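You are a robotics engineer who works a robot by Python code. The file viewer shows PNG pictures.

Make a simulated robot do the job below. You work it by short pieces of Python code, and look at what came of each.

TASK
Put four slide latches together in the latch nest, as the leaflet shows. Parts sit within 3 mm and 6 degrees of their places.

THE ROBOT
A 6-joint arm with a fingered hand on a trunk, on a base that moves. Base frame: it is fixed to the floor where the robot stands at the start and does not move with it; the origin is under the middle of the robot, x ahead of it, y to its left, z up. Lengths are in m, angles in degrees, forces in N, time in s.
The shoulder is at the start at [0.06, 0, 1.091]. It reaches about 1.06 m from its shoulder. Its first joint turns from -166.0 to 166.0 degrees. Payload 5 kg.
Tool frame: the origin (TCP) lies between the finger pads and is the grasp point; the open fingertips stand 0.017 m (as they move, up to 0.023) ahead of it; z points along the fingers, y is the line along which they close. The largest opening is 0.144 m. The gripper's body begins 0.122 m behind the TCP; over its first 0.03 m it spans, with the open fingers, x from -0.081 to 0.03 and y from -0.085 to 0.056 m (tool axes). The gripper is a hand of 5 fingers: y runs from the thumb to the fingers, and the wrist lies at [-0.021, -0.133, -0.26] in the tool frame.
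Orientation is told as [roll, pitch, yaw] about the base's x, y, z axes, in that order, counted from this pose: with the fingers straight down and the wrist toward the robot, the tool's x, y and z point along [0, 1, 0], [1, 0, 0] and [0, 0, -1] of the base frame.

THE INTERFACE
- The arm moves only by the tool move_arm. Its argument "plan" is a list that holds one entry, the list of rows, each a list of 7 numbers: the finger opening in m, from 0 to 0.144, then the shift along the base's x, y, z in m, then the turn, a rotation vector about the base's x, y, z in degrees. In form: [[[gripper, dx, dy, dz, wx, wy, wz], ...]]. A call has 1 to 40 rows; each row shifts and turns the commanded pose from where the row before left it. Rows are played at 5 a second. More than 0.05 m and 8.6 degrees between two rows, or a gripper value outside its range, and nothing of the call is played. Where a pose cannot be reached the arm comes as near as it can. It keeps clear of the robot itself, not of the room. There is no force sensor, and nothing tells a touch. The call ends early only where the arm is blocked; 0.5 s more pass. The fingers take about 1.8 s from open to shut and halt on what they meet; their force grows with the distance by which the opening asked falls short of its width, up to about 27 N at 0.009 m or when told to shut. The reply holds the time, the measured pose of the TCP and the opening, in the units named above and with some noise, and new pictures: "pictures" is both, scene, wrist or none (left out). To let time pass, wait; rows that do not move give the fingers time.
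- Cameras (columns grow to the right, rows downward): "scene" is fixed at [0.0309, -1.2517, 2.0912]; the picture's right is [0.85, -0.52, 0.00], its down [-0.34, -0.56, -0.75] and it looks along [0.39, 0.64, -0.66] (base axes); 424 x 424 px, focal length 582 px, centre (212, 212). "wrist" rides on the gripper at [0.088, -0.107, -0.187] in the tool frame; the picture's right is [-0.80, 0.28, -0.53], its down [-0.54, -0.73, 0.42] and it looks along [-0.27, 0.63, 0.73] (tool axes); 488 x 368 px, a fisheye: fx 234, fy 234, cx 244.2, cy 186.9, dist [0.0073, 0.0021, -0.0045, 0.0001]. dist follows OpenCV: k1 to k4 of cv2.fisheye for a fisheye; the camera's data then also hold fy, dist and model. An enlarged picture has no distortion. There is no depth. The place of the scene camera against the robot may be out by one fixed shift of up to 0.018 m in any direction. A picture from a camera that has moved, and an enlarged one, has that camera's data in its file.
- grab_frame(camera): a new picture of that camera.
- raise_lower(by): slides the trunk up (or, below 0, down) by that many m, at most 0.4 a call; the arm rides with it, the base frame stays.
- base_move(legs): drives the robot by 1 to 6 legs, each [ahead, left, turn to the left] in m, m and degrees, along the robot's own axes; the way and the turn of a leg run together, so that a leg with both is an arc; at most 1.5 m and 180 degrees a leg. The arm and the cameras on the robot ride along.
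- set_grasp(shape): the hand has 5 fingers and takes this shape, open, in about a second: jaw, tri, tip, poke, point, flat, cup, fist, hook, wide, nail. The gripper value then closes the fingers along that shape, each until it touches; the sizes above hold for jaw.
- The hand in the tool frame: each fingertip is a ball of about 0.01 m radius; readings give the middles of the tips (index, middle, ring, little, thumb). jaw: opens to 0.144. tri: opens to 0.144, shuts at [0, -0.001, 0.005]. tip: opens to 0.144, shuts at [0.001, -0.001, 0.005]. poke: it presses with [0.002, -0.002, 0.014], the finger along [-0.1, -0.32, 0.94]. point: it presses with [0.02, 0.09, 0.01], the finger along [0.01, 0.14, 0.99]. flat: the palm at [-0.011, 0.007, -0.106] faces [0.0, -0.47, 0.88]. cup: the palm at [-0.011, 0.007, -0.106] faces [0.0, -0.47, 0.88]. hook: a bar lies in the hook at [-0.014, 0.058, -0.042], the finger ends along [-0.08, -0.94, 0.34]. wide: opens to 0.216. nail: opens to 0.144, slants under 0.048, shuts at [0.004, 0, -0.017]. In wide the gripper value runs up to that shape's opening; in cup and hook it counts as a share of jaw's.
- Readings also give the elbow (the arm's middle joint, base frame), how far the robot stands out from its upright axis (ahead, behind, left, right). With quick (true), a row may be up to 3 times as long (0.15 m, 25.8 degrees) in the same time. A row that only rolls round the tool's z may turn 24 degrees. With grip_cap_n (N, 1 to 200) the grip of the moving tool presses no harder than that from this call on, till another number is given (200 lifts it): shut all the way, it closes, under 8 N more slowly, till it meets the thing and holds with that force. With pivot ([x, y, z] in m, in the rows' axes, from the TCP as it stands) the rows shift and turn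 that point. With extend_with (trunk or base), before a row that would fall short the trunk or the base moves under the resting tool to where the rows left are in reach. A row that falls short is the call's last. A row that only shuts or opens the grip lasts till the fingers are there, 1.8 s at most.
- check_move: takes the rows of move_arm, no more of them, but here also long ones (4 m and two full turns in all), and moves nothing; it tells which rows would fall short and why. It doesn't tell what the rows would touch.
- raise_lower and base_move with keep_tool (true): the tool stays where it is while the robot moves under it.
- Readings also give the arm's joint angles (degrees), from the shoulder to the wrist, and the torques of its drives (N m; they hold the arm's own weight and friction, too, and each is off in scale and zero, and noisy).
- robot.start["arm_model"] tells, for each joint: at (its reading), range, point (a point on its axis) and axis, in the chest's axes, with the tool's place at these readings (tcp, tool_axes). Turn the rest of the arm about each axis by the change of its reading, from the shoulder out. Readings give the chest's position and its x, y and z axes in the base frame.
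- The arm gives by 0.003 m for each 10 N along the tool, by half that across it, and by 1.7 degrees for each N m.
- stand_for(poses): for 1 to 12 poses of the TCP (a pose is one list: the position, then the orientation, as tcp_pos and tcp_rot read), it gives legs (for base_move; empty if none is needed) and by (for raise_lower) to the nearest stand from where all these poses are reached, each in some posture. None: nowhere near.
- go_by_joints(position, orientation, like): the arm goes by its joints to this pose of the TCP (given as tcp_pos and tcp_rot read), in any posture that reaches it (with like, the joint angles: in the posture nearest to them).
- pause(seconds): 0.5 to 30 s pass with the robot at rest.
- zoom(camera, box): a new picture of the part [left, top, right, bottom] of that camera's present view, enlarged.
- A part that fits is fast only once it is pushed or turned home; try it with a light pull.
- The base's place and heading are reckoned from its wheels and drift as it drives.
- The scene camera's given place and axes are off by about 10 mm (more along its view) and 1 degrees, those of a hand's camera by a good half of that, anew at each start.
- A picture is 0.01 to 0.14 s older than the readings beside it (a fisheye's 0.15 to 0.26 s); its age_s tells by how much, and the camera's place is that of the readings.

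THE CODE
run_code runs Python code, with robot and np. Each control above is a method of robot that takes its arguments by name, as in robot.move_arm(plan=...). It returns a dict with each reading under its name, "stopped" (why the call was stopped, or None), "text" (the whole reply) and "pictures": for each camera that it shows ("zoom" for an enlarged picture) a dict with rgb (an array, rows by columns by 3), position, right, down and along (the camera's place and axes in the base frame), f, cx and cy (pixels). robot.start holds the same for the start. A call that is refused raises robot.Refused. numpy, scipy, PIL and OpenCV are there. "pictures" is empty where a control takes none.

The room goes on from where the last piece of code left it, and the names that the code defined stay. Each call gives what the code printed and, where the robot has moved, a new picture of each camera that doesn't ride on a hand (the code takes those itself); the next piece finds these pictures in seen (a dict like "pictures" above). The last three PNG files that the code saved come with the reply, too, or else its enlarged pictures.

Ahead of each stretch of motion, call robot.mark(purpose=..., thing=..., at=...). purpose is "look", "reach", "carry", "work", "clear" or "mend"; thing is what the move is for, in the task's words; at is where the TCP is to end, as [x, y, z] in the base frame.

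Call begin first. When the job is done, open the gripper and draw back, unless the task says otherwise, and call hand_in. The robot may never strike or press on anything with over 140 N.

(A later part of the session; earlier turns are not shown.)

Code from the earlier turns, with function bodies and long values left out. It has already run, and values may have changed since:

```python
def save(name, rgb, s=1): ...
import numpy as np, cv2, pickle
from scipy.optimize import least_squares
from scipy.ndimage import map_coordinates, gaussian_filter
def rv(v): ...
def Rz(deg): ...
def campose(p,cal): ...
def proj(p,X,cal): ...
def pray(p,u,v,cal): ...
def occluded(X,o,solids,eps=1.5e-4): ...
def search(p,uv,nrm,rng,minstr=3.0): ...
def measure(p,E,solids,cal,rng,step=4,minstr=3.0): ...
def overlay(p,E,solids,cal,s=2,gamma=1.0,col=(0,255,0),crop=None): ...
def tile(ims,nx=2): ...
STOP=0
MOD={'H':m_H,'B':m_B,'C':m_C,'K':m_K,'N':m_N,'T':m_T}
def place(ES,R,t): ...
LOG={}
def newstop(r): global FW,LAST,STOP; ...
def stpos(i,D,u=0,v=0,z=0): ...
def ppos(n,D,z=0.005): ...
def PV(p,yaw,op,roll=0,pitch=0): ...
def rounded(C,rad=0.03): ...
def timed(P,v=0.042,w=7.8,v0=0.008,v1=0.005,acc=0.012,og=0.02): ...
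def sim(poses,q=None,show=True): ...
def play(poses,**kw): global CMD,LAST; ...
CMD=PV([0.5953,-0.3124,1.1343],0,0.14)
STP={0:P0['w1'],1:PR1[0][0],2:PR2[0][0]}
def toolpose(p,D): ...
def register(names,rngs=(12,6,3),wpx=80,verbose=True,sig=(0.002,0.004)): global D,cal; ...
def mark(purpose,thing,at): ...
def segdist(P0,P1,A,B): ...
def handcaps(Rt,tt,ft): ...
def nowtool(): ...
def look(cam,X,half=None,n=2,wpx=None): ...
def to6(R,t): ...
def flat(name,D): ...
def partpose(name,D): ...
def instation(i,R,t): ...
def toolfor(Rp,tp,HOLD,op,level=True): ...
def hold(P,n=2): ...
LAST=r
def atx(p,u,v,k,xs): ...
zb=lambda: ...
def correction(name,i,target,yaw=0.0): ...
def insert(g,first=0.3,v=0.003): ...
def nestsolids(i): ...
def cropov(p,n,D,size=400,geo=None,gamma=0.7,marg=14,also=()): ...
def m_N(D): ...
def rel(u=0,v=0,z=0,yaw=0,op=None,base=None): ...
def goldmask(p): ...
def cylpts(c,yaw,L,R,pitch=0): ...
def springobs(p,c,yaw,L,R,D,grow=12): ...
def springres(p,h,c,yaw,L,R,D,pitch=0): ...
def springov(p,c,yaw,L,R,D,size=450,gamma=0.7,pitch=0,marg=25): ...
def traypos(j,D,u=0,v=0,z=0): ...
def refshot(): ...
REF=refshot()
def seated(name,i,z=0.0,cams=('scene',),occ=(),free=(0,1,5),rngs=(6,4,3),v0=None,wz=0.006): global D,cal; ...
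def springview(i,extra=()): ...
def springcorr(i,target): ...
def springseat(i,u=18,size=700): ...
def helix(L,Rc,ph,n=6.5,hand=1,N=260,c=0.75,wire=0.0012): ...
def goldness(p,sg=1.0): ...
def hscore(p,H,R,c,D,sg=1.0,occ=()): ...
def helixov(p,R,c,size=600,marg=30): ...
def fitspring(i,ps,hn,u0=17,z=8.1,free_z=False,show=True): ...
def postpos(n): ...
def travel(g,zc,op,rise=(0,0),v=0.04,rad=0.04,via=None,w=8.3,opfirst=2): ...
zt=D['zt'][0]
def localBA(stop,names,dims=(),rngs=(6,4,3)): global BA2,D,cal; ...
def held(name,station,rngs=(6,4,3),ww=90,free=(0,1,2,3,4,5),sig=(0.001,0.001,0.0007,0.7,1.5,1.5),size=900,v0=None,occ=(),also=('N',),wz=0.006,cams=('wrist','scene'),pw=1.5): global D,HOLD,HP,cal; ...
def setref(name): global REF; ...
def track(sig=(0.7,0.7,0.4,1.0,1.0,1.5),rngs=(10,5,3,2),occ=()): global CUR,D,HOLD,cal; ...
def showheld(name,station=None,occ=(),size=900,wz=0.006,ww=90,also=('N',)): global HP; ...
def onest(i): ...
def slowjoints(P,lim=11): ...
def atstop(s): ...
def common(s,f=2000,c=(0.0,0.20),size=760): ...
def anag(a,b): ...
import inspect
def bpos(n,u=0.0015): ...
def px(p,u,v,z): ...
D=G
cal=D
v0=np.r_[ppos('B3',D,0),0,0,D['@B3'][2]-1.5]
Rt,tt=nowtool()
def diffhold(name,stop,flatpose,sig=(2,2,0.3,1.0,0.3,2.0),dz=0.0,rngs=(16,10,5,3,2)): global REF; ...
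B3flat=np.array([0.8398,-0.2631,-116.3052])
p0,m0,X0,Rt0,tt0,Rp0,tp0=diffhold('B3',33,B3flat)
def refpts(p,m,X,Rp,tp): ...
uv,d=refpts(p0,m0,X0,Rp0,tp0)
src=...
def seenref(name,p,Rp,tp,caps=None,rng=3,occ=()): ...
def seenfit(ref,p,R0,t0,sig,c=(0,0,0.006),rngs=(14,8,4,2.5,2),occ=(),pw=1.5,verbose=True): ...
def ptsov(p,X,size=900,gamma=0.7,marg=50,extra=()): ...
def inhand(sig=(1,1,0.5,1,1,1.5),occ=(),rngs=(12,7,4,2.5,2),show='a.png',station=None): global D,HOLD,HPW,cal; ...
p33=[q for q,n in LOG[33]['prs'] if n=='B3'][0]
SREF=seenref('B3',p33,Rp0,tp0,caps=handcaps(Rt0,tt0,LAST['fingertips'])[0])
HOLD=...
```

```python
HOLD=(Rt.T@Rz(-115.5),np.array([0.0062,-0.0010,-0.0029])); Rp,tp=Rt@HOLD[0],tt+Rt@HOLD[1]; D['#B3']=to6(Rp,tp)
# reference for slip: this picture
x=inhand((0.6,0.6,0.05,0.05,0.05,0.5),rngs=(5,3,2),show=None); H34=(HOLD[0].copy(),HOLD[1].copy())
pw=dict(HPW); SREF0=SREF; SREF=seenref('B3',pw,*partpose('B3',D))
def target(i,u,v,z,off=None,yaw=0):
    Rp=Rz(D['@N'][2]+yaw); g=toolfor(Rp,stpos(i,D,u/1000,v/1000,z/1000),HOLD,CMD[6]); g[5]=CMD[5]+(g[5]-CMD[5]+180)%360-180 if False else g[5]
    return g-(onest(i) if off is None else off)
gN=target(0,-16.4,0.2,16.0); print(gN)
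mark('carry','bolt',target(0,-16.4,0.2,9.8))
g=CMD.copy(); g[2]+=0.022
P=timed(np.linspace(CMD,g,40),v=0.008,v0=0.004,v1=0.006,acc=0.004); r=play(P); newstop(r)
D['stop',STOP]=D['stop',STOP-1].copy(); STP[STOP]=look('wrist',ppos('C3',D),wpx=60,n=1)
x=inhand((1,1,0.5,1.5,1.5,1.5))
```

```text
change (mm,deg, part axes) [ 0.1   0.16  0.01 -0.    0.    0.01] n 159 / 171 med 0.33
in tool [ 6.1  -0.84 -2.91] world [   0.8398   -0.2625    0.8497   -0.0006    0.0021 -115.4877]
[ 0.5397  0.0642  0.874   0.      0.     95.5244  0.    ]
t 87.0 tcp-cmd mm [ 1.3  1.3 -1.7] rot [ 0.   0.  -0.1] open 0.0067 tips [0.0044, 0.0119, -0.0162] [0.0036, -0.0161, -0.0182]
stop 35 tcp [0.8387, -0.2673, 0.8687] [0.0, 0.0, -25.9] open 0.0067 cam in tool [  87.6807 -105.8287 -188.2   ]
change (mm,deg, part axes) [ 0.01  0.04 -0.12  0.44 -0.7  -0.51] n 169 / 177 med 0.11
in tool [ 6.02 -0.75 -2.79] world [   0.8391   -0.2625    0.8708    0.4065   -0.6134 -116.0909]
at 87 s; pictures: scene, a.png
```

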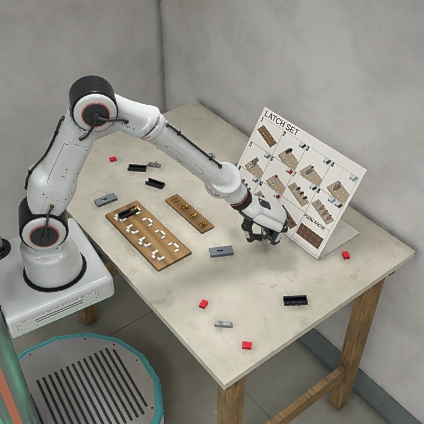

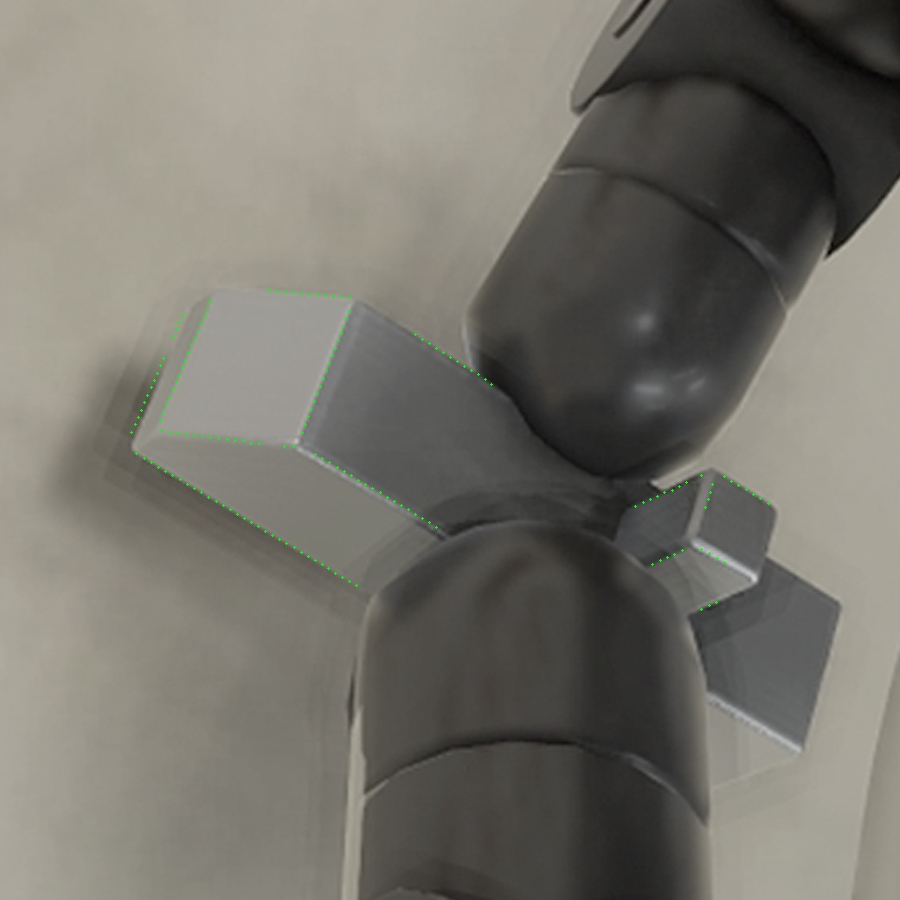

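```python
gN=target(0,-16.4,0.2,17.0)
zc=zt+0.040
a=CMD.copy(); a[2]=zc; b=gN.copy(); b[2]=zc+0.003
C=[CMD,a,PV([0.775,-0.15,zc+0.003],25,0),b,gN]
P=timed(rounded(C,0.035),v=0.026,w=7.0,v0=0.006,v1=0.003,acc=0.006); P[:,6]=0
P=hold(slowjoints(P,11),1); sim(P)
r=play(P); newstop(r)
if r['opening']>0.003:
    prs,off=register([('N',0),('N',1),('N',2),'C2'])
    x=inhand((1,1,1,2,3,2),station=0,show=None)
    showheld('B3',0,occ=('H3',))
```

```text
rows 34 ikerr 0.0 max step [ 3.  1.  2. 10.  5. 12.] end q [  -4.    1.  143.   35.   59. -146.] min [  -4.   -1.  116.  -45.    8. -146.] max [ 19.  21. 143.  56.  61.  48.]
t 94.5 tcp-cmd mm [ 0.6  0.6 -1. ] rot [ 0.   0.  -0.5] open 0.0066 tips [0.0044, 0.0119, -0.0162] [0.0036, -0.0161, -0.0182]
stop 36 tcp [0.5402, 0.0648, 0.8742] [0.0, 0.0, 95.5] open 0.0066 cam in tool [  87.0477 -107.9538 -186.7   ]
N/w:315/386:0.56 N/w:659/661:0.38 N/w:743/748:0.30 C2/w:274/275:0.25
stopcorr [ 1.2  1.   1.1 -1.  -1.4  1.7] true-cmd [ 1.99  1.26 -0.46  0.04 -0.14 -0.44]
change (mm,deg, part axes) [-0.09 -0.06  0.09  0.31 -0.19  0.27] n 176 / 177 med 0.28
in tool [ 6.09 -0.78 -2.88] world [ 0.5356  0.0641  0.8776  1.3146 -0.1405  6.2993]
in station [-15.82   0.65  17.13   1.31  -0.14   0.28]
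in station [-15.82   0.65  17.13   1.31  -0.14   0.28]
at 95 s; pictures: scene, b.png
```

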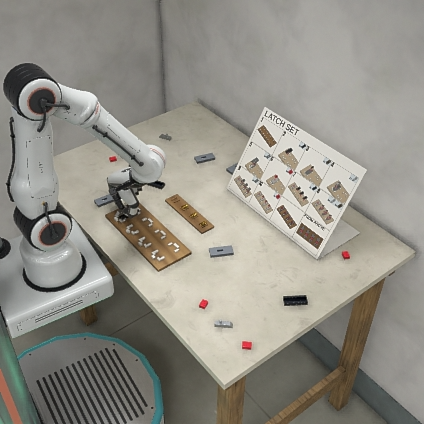

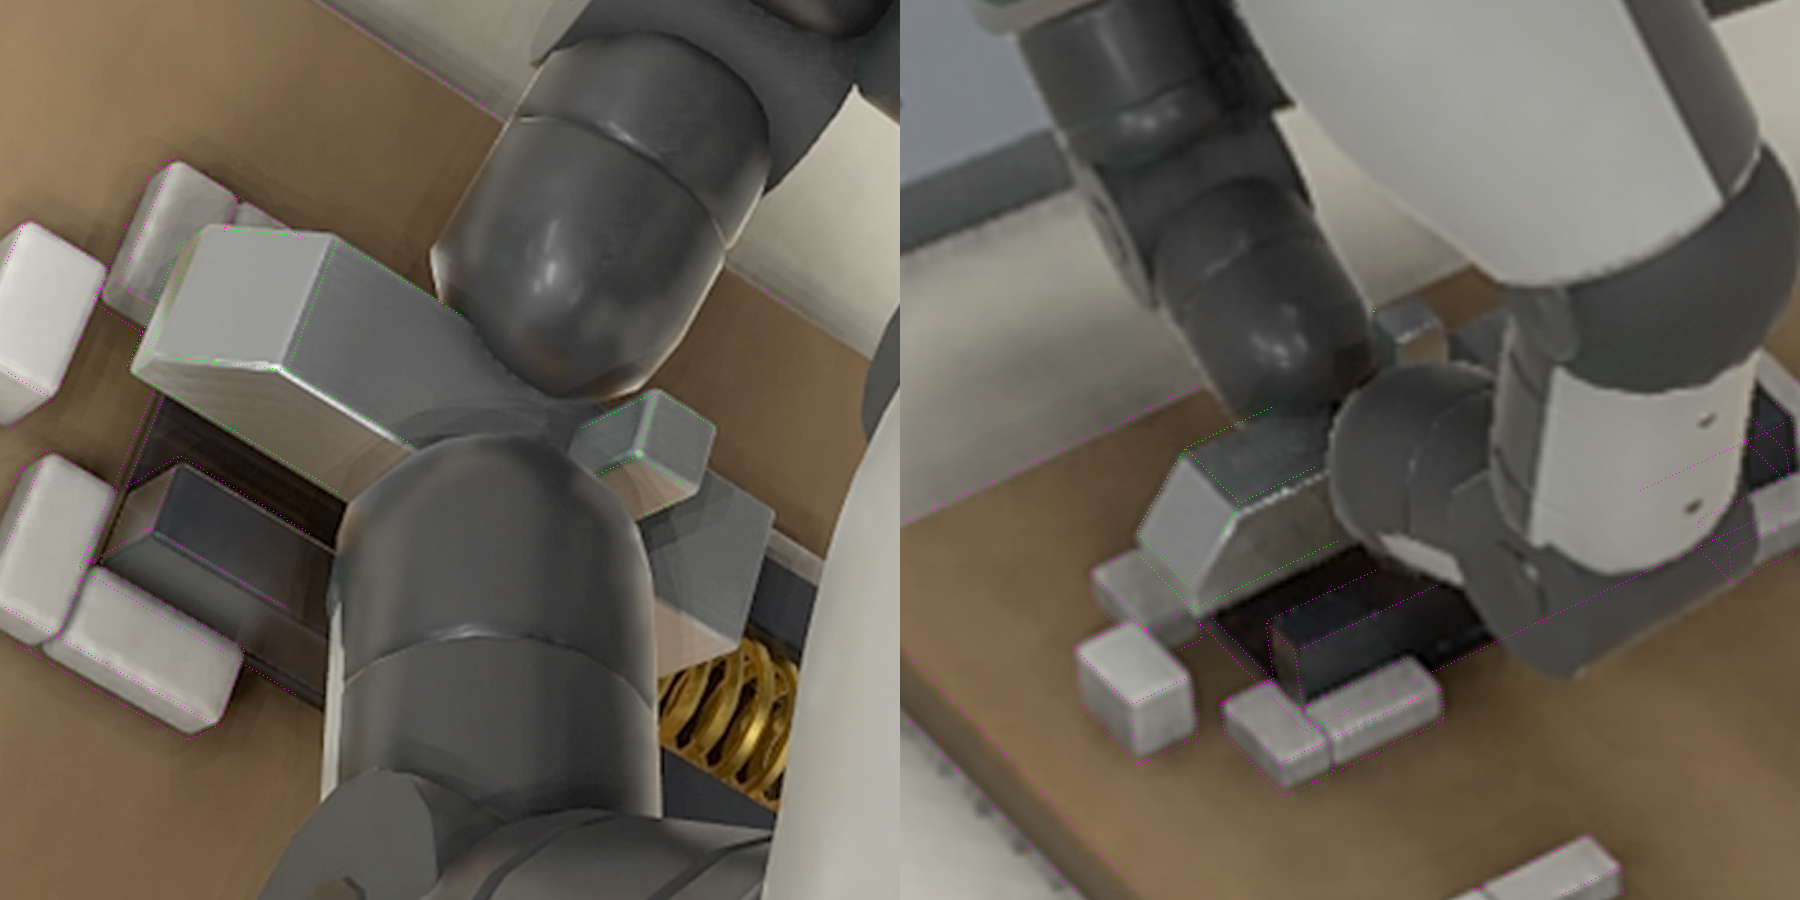

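```python
g=correction('B3',0,[-16.9,0.25,9.9],yaw=-0.3); print((g-CMD)[:6]*[1000,1000,1000,1,1,1])
P=hold(insert(g,v=0.002),1); r=play(P); newstop(r)
prs,off=register([('N',0),('N',1),('N',2),'C2'])
x=inhand((1,1,1,2,3,2),station=0,show=None,occ=flat('H3',D)[1])
showheld('B3',0,occ=('H3',))
```

```text
[-1.0149 -0.5737 -7.229   0.      0.     -0.5751]
t 96.0 tcp-cmd mm [0.3 1.2 1.6] rot [ 0.1 -0.2 -0.5] open 0.0076 tips [0.0044, 0.0119, -0.0162] [0.0029, -0.0161, -0.0191]
stop 37 tcp [0.5388, 0.0648, 0.8695] [0.1, -0.2, 95.0] open 0.0076 cam in tool [  86.5624 -106.137  -187.2208]
N/w:332/394:0.49 N/w:643/646:0.53 N/w:726/741:0.36 C2/w:273/274:0.32
stopcorr [ 0.8 -1.1  0.4  0.1 -0.6  1. ] true-cmd [ 2.15  1.32  1.94 -0.   -0.26 -0.44]
change (mm,deg, part axes) [ 0.34  0.22  0.46  0.92 -0.73 -1.02] n 172 / 177 med 0.4
in tool [ 5.68 -0.47 -3.34] world [ 0.5351  0.064   0.8732  2.3676 -0.881   4.697 ]
in station [-16.32   0.59  12.76   2.37  -0.88  -1.33]
in station [-16.32   0.59  12.76   2.37  -0.88  -1.33]
at 96 s; pictures: scene, b.png
```

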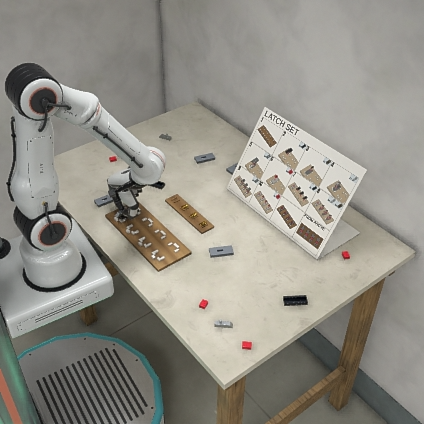

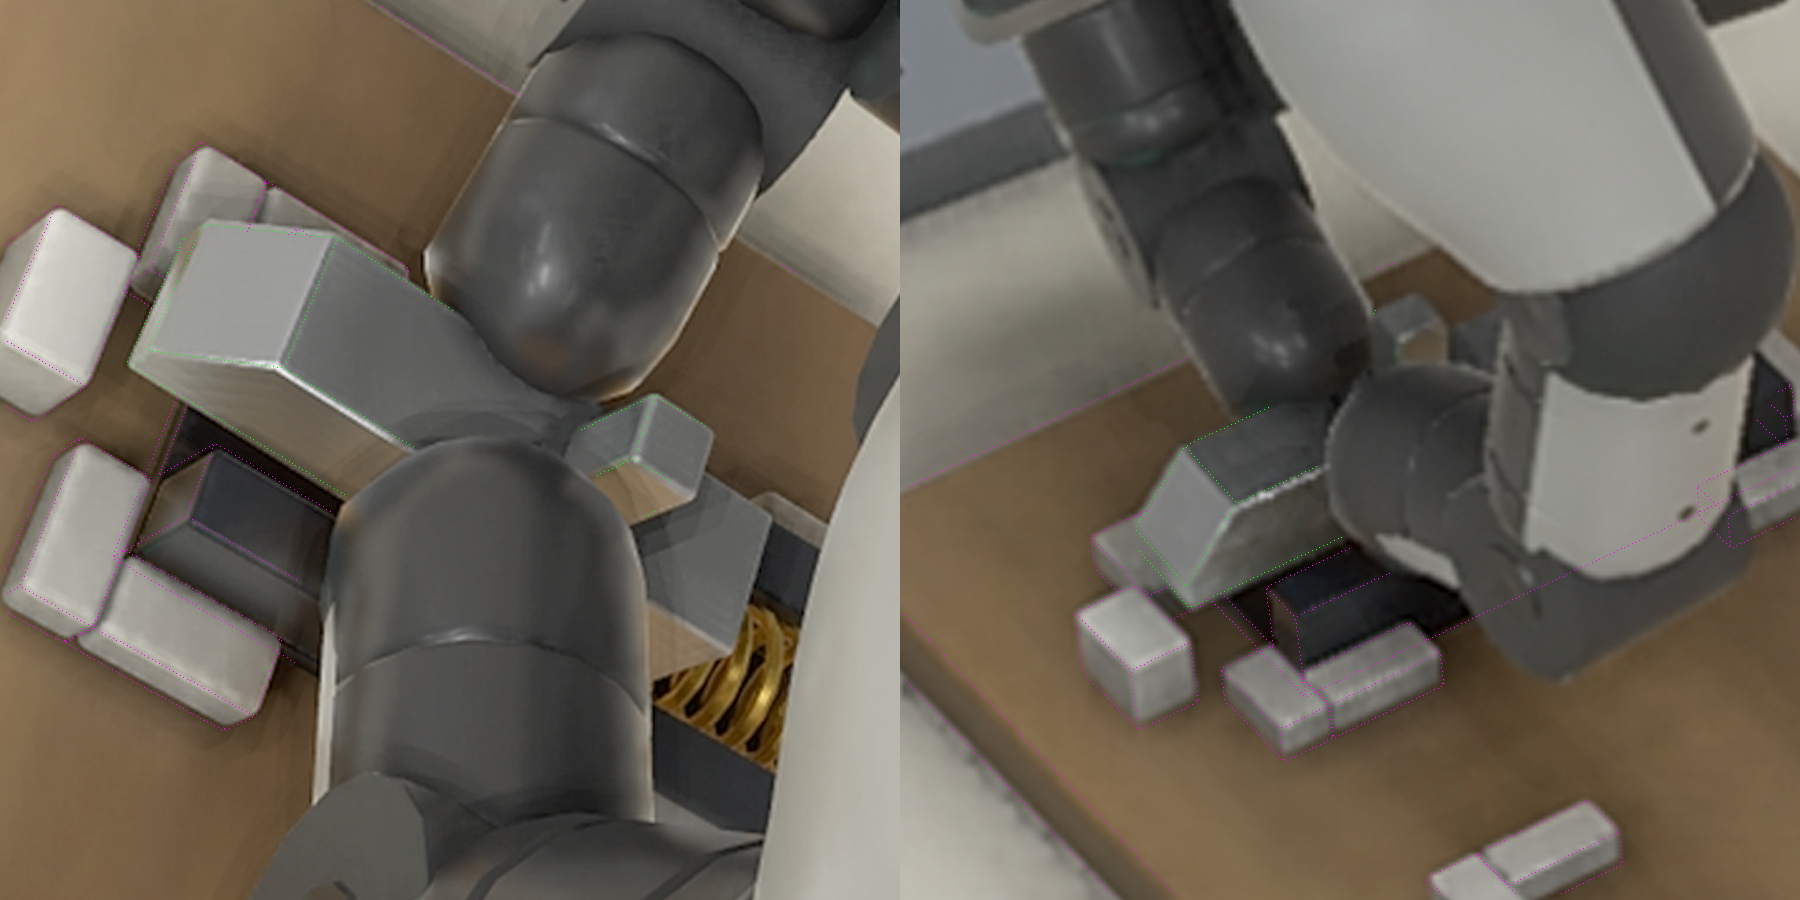

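```python
p=look('wrist',stpos(0,D,u=-0.026,v=-0.004,z=0.012),wpx=40,n=4)
q=look('wrist',stpos(0,D,u=0.008,v=-0.002,z=0.014),wpx=40,n=4)
def ov(p,names,size=900,gamma=0.6):
    s=size/p['rgb'].shape[0]; E=np.concatenate([flat(n,D)[0] for n in names]); S=sum([flat(n,D)[1] for n in names],[])
    return overlay(p,E,S,D,s,gamma)
def raw(p,size=900,gamma=0.6):
    im=(255*(p['rgb']/255.)**gamma).astype(np.uint8); return cv2.resize(im,(int(size*im.shape[1]/im.shape[0]),size),interpolation=cv2.INTER_CUBIC)
save('a.png',tile([ov(p,['B3','H3'],700),ov(q,['B3','H3'],700)],2))
save('b.png',tile([raw(p,700),raw(q,700)],2))
s=look('scene',stpos(0,D,u=-0.028,v=-0.002,z=0.012),wpx=22,n=6)
save('c.png',tile([ov(s,['B3','H3'],700),raw(s,700)],2)); print(LAST['text'][:900])
```

```text
time_s: 96.0
tcp_pos: [0.5388, 0.0648, 0.8695]
tcp_rot: [0.1, -0.2, 95.0]
opening: 0.0076
shape: nail
fingertips: [[0.0044, 0.0119, -0.0162], [-0.0118, -0.0024, -0.0833], [-0.0358, -0.0055, -0.093], [-0.0529, -0.008, -0.1003], [0.0029, -0.0161, -0.0191]]
joint angles: [-4.3, 1.5, 0.0, 143.7, 37.0, 58.0, -146.8]
joint torques: [0.94, -11.96, -0.05, -9.14, 0.92, 1.0, -0.22]
elbow: [0.3078, -0.0843, 1.4446]
joints allow a turn about the tool's z of: [0.0, -50.0]
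trunk travel left (down, up): [-0.5, 0.09]
robot x, y, heading: [0.1999, -0.0933, -0.3]
stands out: [0.441, 0.319, 0.319, 0.319]
chest position: [0.1976, -0.0879, 1.0917]
chest axes: [[1.0, -0.0034, -0.0002], [0.0034, 1.0, -0.0005], [0.0002, 0.0005, 1.0]]
at 96 s; pictures: a.png, b.png, c.png
```

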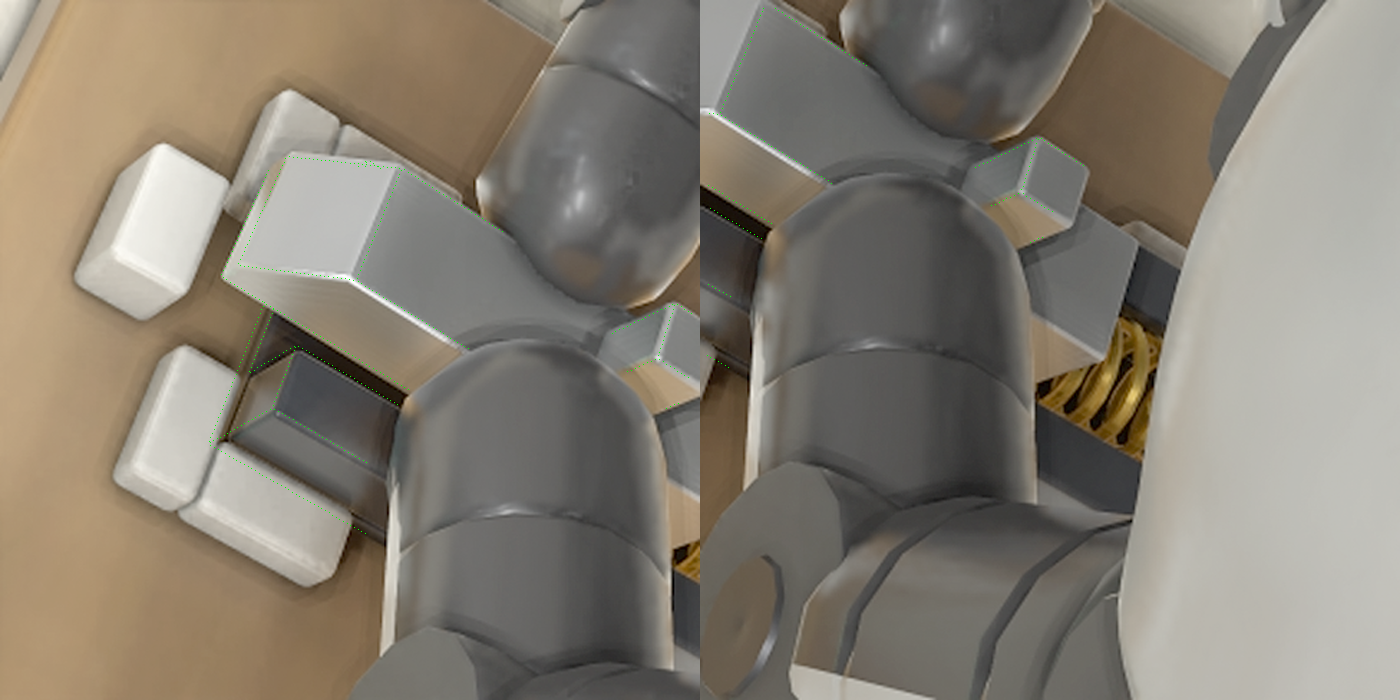

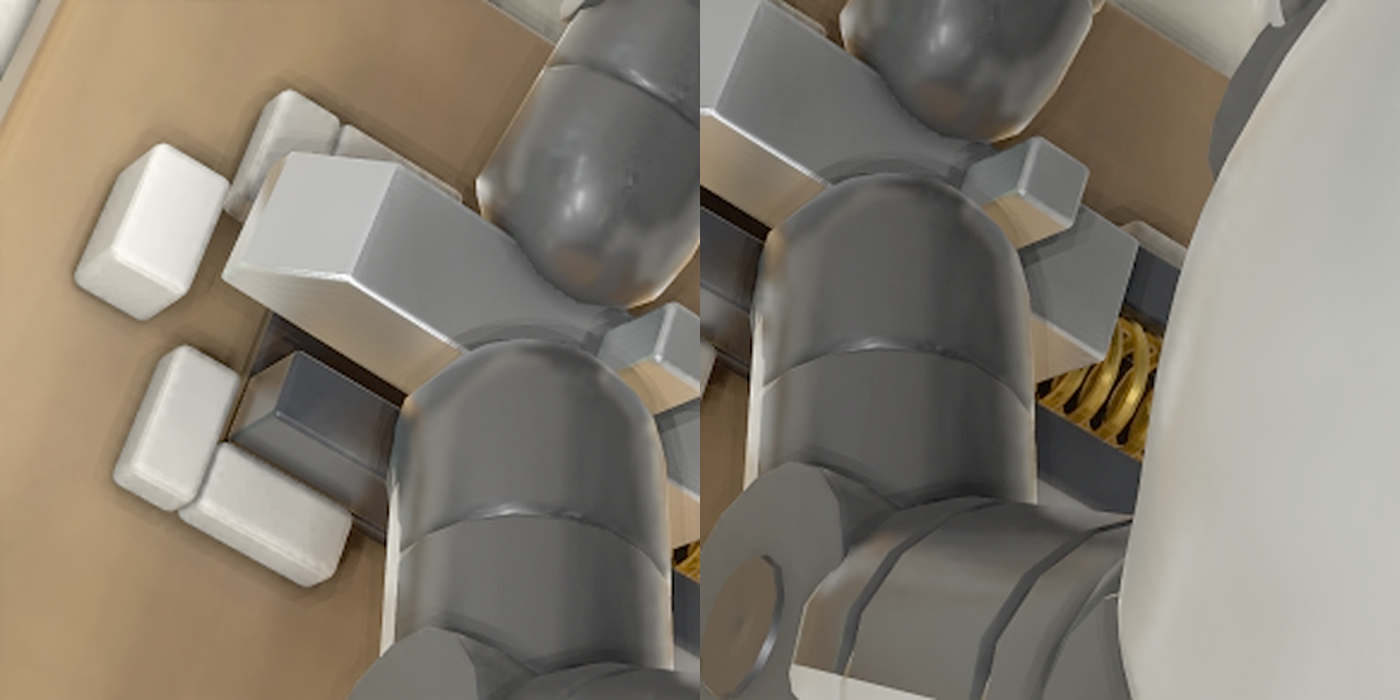

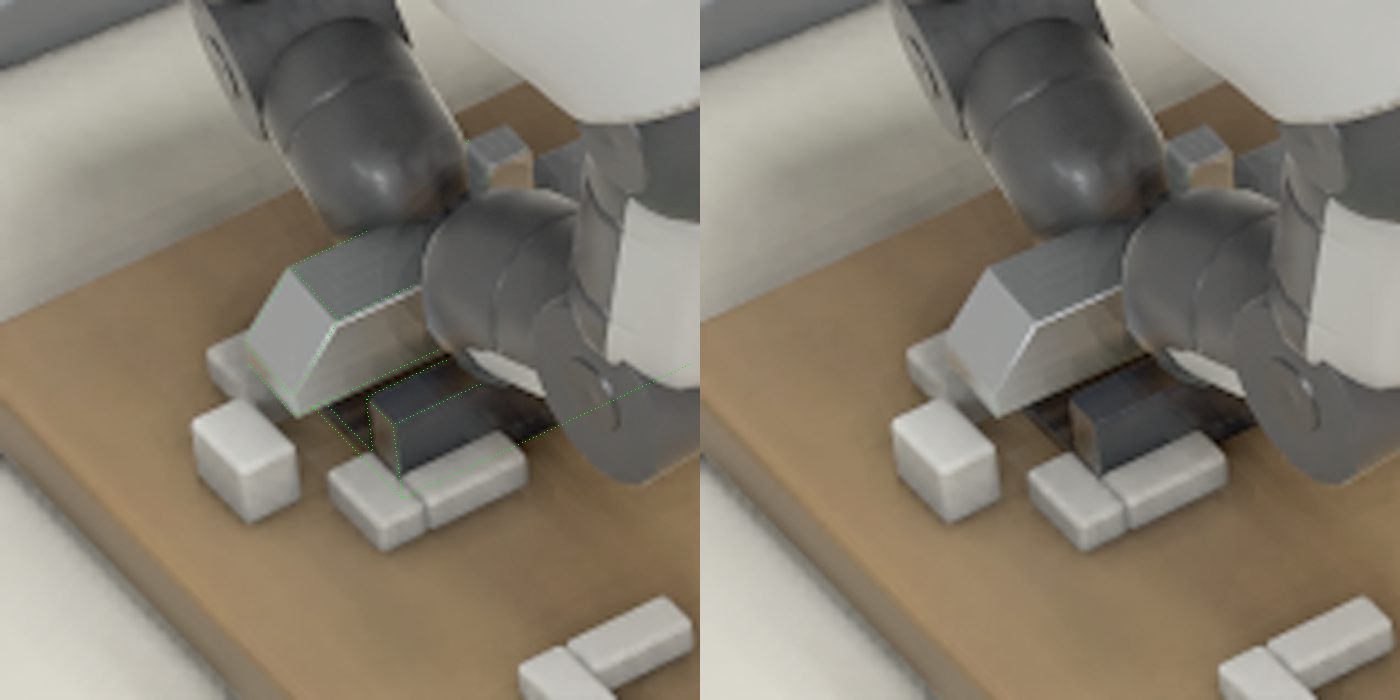

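```python
def rect(p,i,z,u0,u1,v0,v1,res=0.05):
    """picture laid on the plane z (mm) of station i; columns u, rows v downward"""
    us=np.arange(u0,u1,res); vs=np.arange(v1,v0,-res); U,V=np.meshgrid(us,vs)
    X=stpos(i,D)+(np.c_[U.ravel(),V.ravel(),np.full(U.size,z)]/1000)@Rz(D['@N'][2]).T
    uv=proj(p,X,D)-0.5
    return cv2.remap(p['rgb'].astype(np.float32),uv[:,0].reshape(U.shape).astype(np.float32),uv[:,1].reshape(U.shape).astype(np.float32),cv2.INTER_CUBIC),us,vs
def rectim(p,i,z,u0,u1,v0,v1,res=0.05,gamma=0.55,hl=(),vl=()):
    a,us,vs=rect(p,i,z,u0,u1,v0,v1,res); im=(255*(np.clip(a,0,255)/255)**gamma).astype(np.uint8).copy()
    for v in hl: im[int(round((v1-v)/res)),::6]=(0,255,0)
    for u in vl: im[::6,int(round((u-u0)/res))]=(0,255,0)
    return im
ims=[rectim(pp,0,11.8,-45,15,-16,12,0.04,hl=(-6.5,6.5,-13),vl=(-32,)) for pp in (p,q,s)]
save('a.png',np.vstack([ims[0],ims[2]])); save('b.png',ims[1])
for nm,pp,rs in (('wrist',p,[(-40,-36),(-31,-28),(-28,-25),(-25,-22)]),('scene',s,[(-40,-36),(-31,-28),(-28,-25),(-25,-23)]),('wrist rear',q,[(2,5),(5,8),(10,14),(14,17)])):
    for u0,u1 in rs:
        a,us,vs=rect(pp,0,11.8,u0,u1,-15,0); pr=np.sqrt(np.clip(a,0,255)+4).mean(1); d=np.linalg.norm(np.gradient(gaussian_filter(pr,(2,0)),axis=0),axis=1)
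        pk=[k for k in range(1,len(d)-1) if d[k]>=d[k-1] and d[k]>d[k+1] and d[k]>0.12*d.max()]
        print(nm,(u0,u1),[(round(vs[k],2),round(float(d[k]),2)) for k in pk])
```

```text
wrist (-40, -36) [(np.float64(-4.45), 1.32), (np.float64(-10.8), 0.36), (np.float64(-11.15), 1.51), (np.float64(-11.65), 0.41)]
wrist (-31, -28) [(np.float64(-4.7), 1.74), (np.float64(-6.4), 1.24), (np.float64(-6.75), 0.41), (np.float64(-12.25), 0.41), (np.float64(-12.65), 0.27), (np.float64(-13.0), 0.44)]
wrist (-28, -25) [(np.float64(-4.8), 1.7), (np.float64(-6.4), 1.31), (np.float64(-6.75), 0.41), (np.float64(-12.25), 0.29), (np.float64(-12.6), 0.28), (np.float64(-13.0), 0.39)]
wrist (-25, -22) [(np.float64(-4.85), 1.56), (np.float64(-6.4), 1.13), (np.float64(-6.75), 0.34), (np.float64(-12.25), 0.23), (np.float64(-12.6), 0.3), (np.float64(-13.0), 0.28)]
scene (-40, -36) [(np.float64(-4.6), 0.44), (np.float64(-5.55), 0.06), (np.float64(-14.65), 0.45)]
scene (-31, -28) [(np.float64(-4.9), 0.43), (np.float64(-6.1), 0.19), (np.float64(-12.0), 0.07)]
scene (-28, -25) [(np.float64(-0.4), 0.06), (np.float64(-5.0), 0.35), (np.float64(-6.15), 0.21), (np.float64(-12.05), 0.1)]
scene (-25, -23) [(np.float64(-0.5), 0.06), (np.float64(-1.05), 0.05), (np.float64(-1.8), 0.04), (np.float64(-3.65), 0.05), (np.float64(-5.1), 0.3), (np.float64(-6.1), 0.17), (np.float64(-12.1), 0.12)]
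wrist rear (2, 5) [(np.float64(-0.35), 0.05), (np.float64(-0.75), 0.04), (np.float64(-1.3), 0.05), (np.float64(-1.8), 0.04), (np.float64(-2.05), 0.03), (np.float64(-5.15), 0.05), (np.float64(-5.95), 0.05), (np.float64(-6.3), 0.11), (np.float64(-6.6), 0.2), (np.float64(-6.95), 0.03)]
wrist rear (5, 8) [(np.float64(-0.35), 0.02), (np.float64(-0.7), 0.01), (np.float64(-1.25), 0.04), (np.float64(-1.85), 0.02), (np.float64(-2.3), 0.03), (np.float64(-2.65), 0.03), (np.float64(-3.5), 0.04), (np.float64(-4.05), 0.05), (np.float64(-4.7), 0.05), (np.float64(-5.25), 0.05), (np.float64(-6.35), 0.08), (np.float64(-6.7), 0.09), (np.float64(-7.25), 0.08), (np.float64(-7.95), 0.05), (np.float64(-8.65), 0.04), (np.float64(-9.15), 0.05), (np.float64(-9.85), 0.03), (np.float64(-10.6), 0.04), (np.float64(-10.85), 0.04), (np.float64(-11.25), 0.03), (np.float64(-11.85), 0.02), (np.float64(-12.3), 0.02), (np.float64(-12.8), 0.03), (np.float64(-13.35), 0.02), (np.float64(-14.1), 0.03), (np.float64(-14.6), 0.04)]
wrist rear (10, 14) [(np.float64(-0.55), 0.14), (np.float64(-1.4), 0.13), (np.float64(-2.0), 0.1), (np.float64(-2.6), 0.13), (np.float64(-3.05), 0.16), (np.float64(-3.65), 0.13), (np.float64(-4.5), 0.14), (np.float64(-6.25), 0.36), (np.float64(-6.6), 0.58), (np.float64(-12.1), 0.14), (np.float64(-12.9), 0.47), (np.float64(-14.8), 0.09)]
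wrist rear (14, 17) [(np.float64(-0.15), 0.12), (np.float64(-0.55), 0.1), (np.float64(-1.3), 0.08), (np.float64(-1.75), 0.08), (np.float64(-3.25), 0.09), (np.float64(-3.6), 0.1), (np.float64(-4.5), 0.14), (np.float64(-5.35), 0.11), (np.float64(-5.75), 0.15), (np.float64(-6.25), 0.3), (np.float64(-6.65), 0.46), (np.float64(-12.05), 0.09), (np.float64(-12.4), 0.09), (np.float64(-12.9), 0.62), (np.float64(-14.1), 0.09), (np.float64(-14.75), 0.14)]
at 96 s; pictures: a.png, b.png
```

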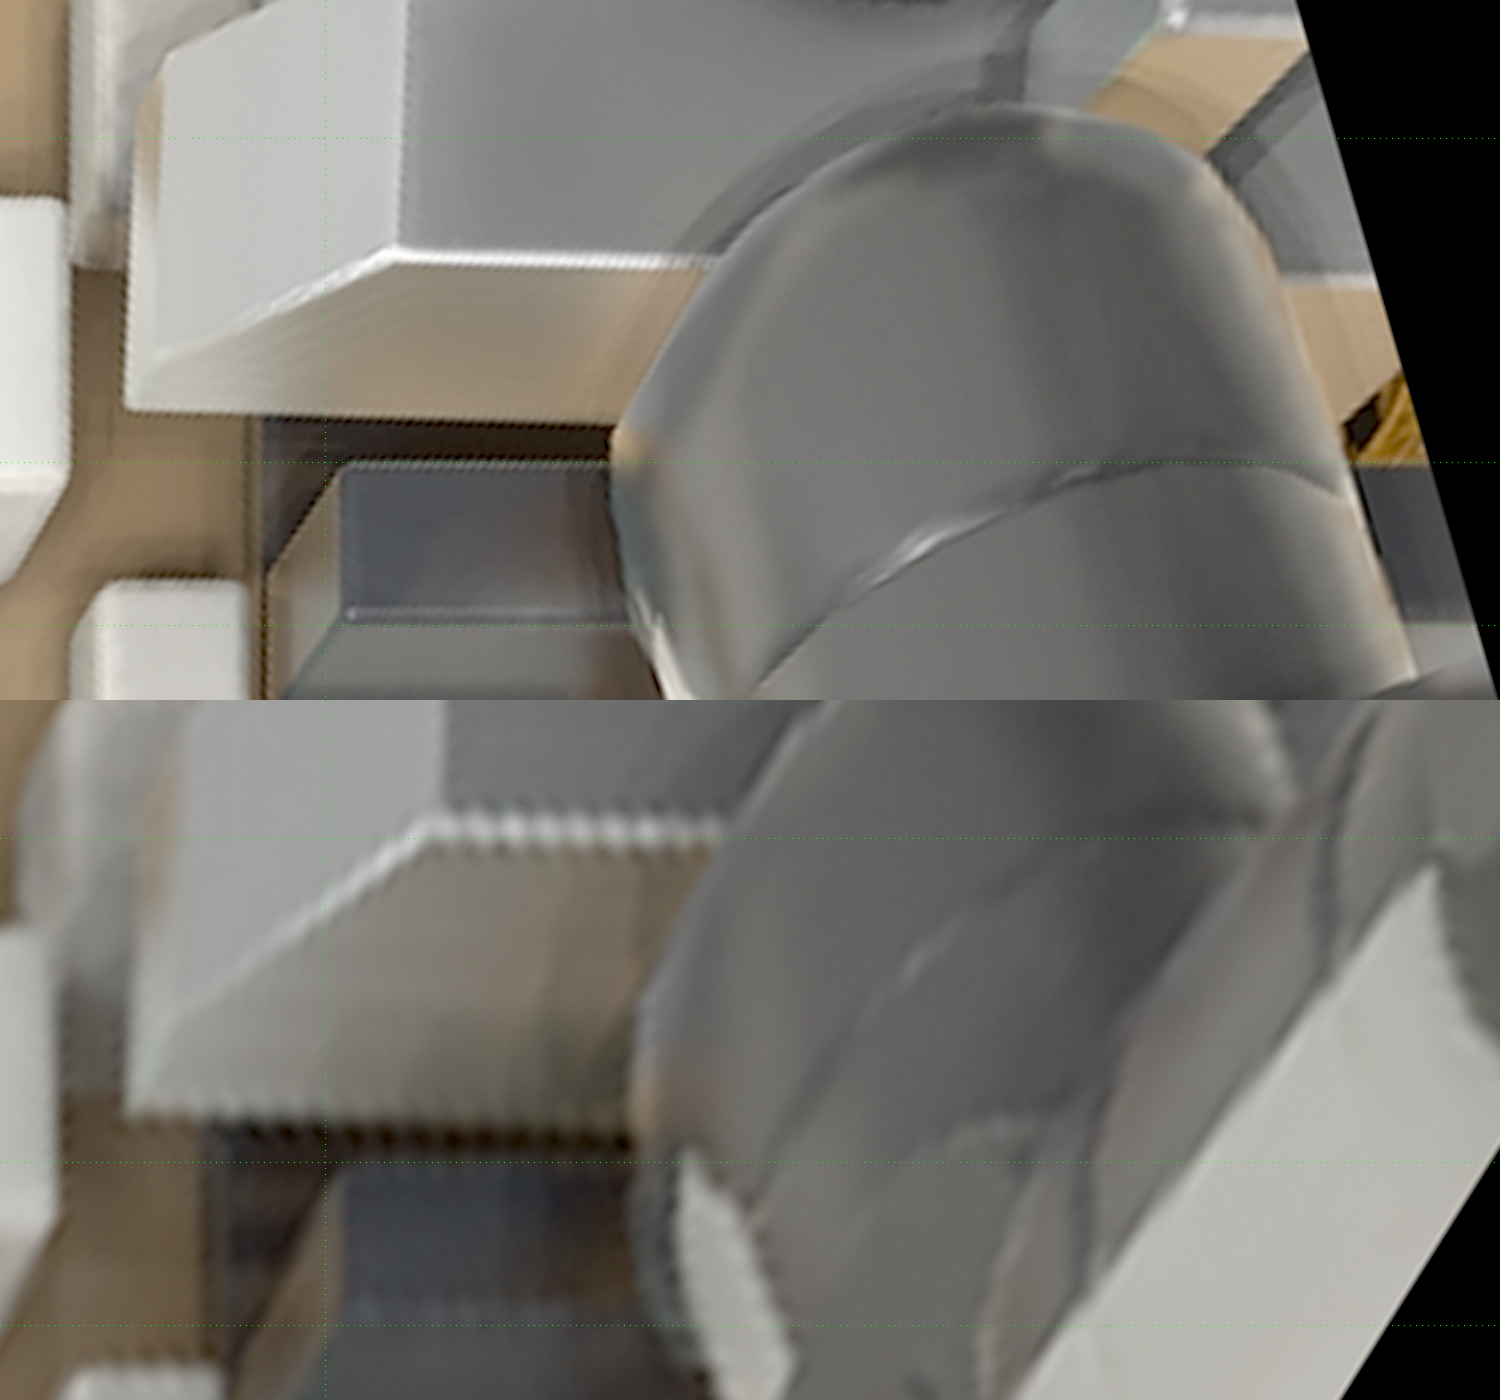

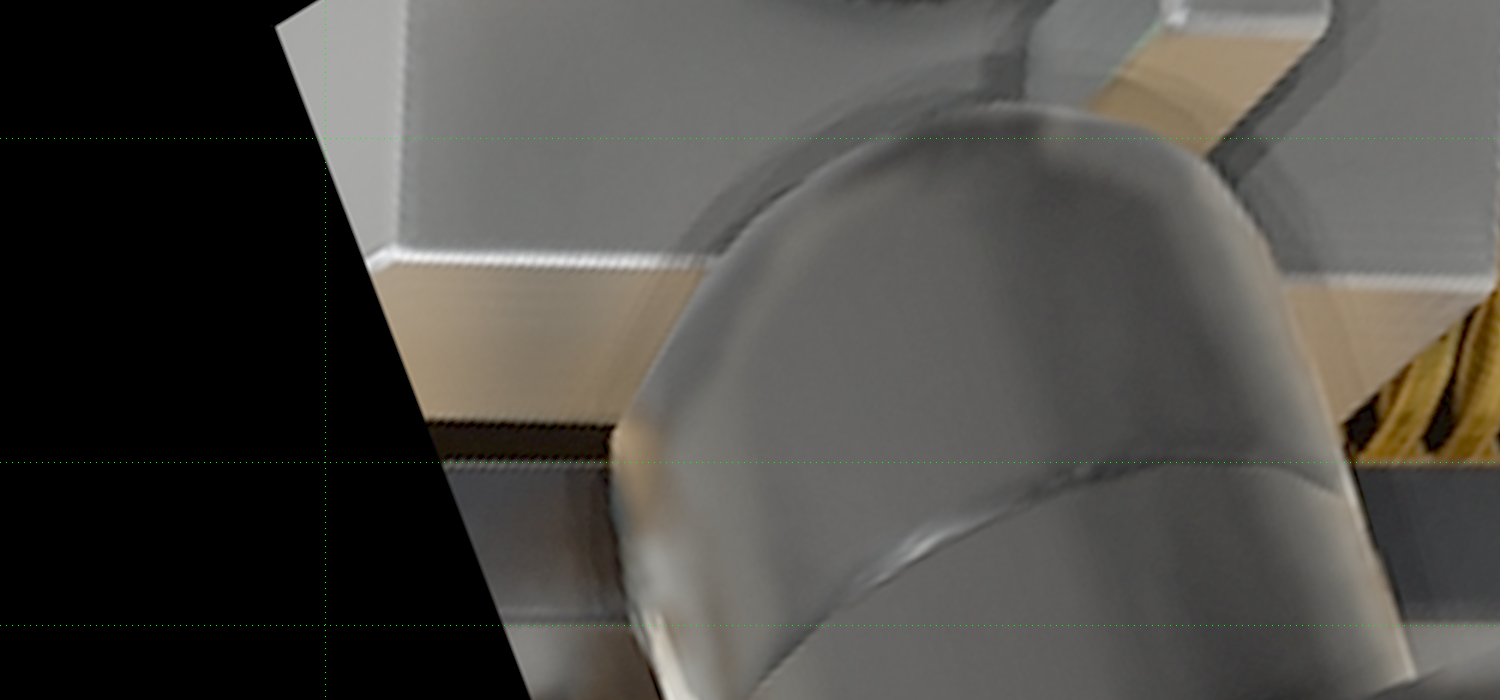

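```python
b0=CMD.copy()
P=np.array([rel(0,-0.3,2.2,0.4,base=b0),rel(0,-0.75,3.2,1.1,base=b0),rel(0,-0.75,2.4,1.1,base=b0),rel(0,-0.75,1.0,1.1,base=b0),rel(0,-0.75,-0.3,1.1,base=b0)])
r=play(hold(P,1)); newstop(r)
prs,off=register([('N',0),('N',1),('N',2),'C2'])
x=inhand((1,1,1,2,3,2),station=0,show=None,occ=flat('H3',D)[1])
def gapview(i,z=11.8,u0=-45,u1=20,v0=-16,v1=10,hl=(-6.5,6.5,-13),vl=(-32,),res=0.05,c=(-0.012,-0.003),wpx=62):
    pw=look('wrist',stpos(i,D,u=c[0],v=c[1],z=z/1000),wpx=wpx,n=4); ps=look('scene',stpos(i,D,u=c[0],v=c[1],z=z/1000),wpx=35,n=5)
    save('a.png',np.vstack([rectim(pp,i,z,u0,u1,v0,v1,res,hl=hl,vl=vl) for pp in (pw,ps)])); return pw,ps
pw,ps=gapview(0)
```

```text
t 97.3 tcp-cmd mm [-0.2  1.3  0.5] rot [ 0.2 -0.1 -0.5] open 0.0075 tips [0.0044, 0.0119, -0.0162] [0.0016, -0.0157, -0.0186]
stop 38 tcp [0.5384, 0.0642, 0.8681] [0.2, -0.1, 96.1] open 0.0075 cam in tool [  86.2029 -108.4982 -187.2899]
N/w:320/369:0.71 N/w:653/656:0.49 N/w:716/725:0.37 C2/w:270/271:0.27
stopcorr [ 0.6  1.7  0.3 -2.2 -0.6  0.4] true-cmd [ 2.2   1.79  0.76  0.14 -0.16 -0.58]
change (mm,deg, part axes) [ 0.54 -0.56 -0.08 -1.01 -0.36  3.29] n 143 / 177 med 0.23
in tool [ 5.1  -1.14 -3.25] world [ 0.5359  0.063   0.8716  1.2077 -1.1983  8.9345]
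in station [-15.63  -0.45  11.2    1.21  -1.2    2.91]
at 97 s; pictures: scene, a.png
```

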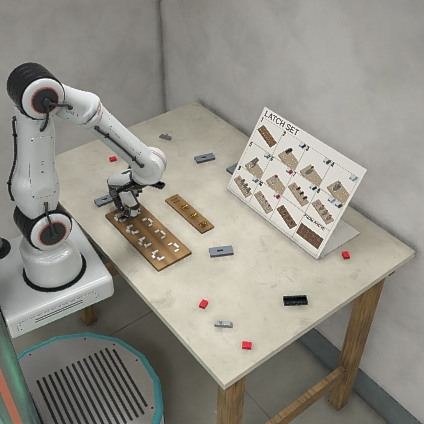

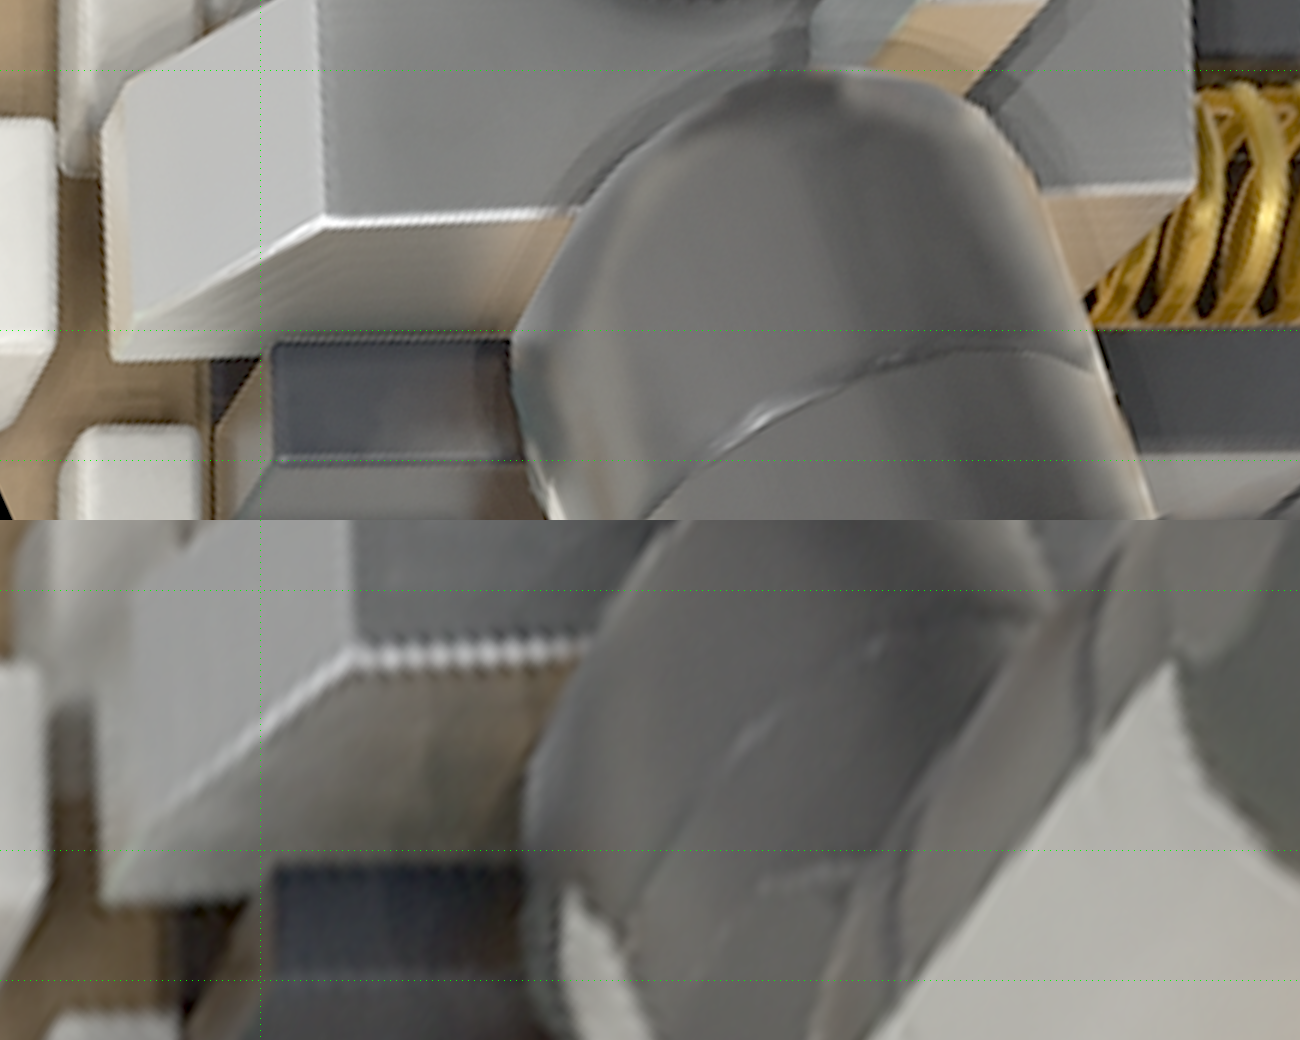

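```python
mark('clear','bolt',rel(0,0,20))
P=np.array([rel(op=0.016),rel(op=0.016)])
r=play(P); newstop(r)
prs,off=register([('N',0),('N',1),('N',2),'C2'])
pw,ps=gapview(0,z=14.8,v1=14)
save('b.png',tile([raw(pw,700),raw(ps,700)],2))
```

```text
t 98.5 tcp-cmd mm [ 1.   0.7 -0.4] rot [ 0.2 -0.1 -0.4] open 0.0145 tips [0.0039, 0.0162, -0.0161] [0.0025, -0.0189, -0.0189]
stop 39 tcp [0.5396, 0.0636, 0.8672] [0.2, -0.1, 96.2] open 0.0145 cam in tool [  87.7751 -108.0974 -187.6837]
N/w:331/372:0.60 N/w:642/650:0.50 N/w:716/722:0.37 C2/w:268/269:0.29
stopcorr [ 0.6  1.3 -0.  -1.2 -0.6  0.1] true-cmd [ 1.96  0.99  0.    0.13 -0.2  -0.54]
at 99 s; pictures: scene, a.png, b.png
```

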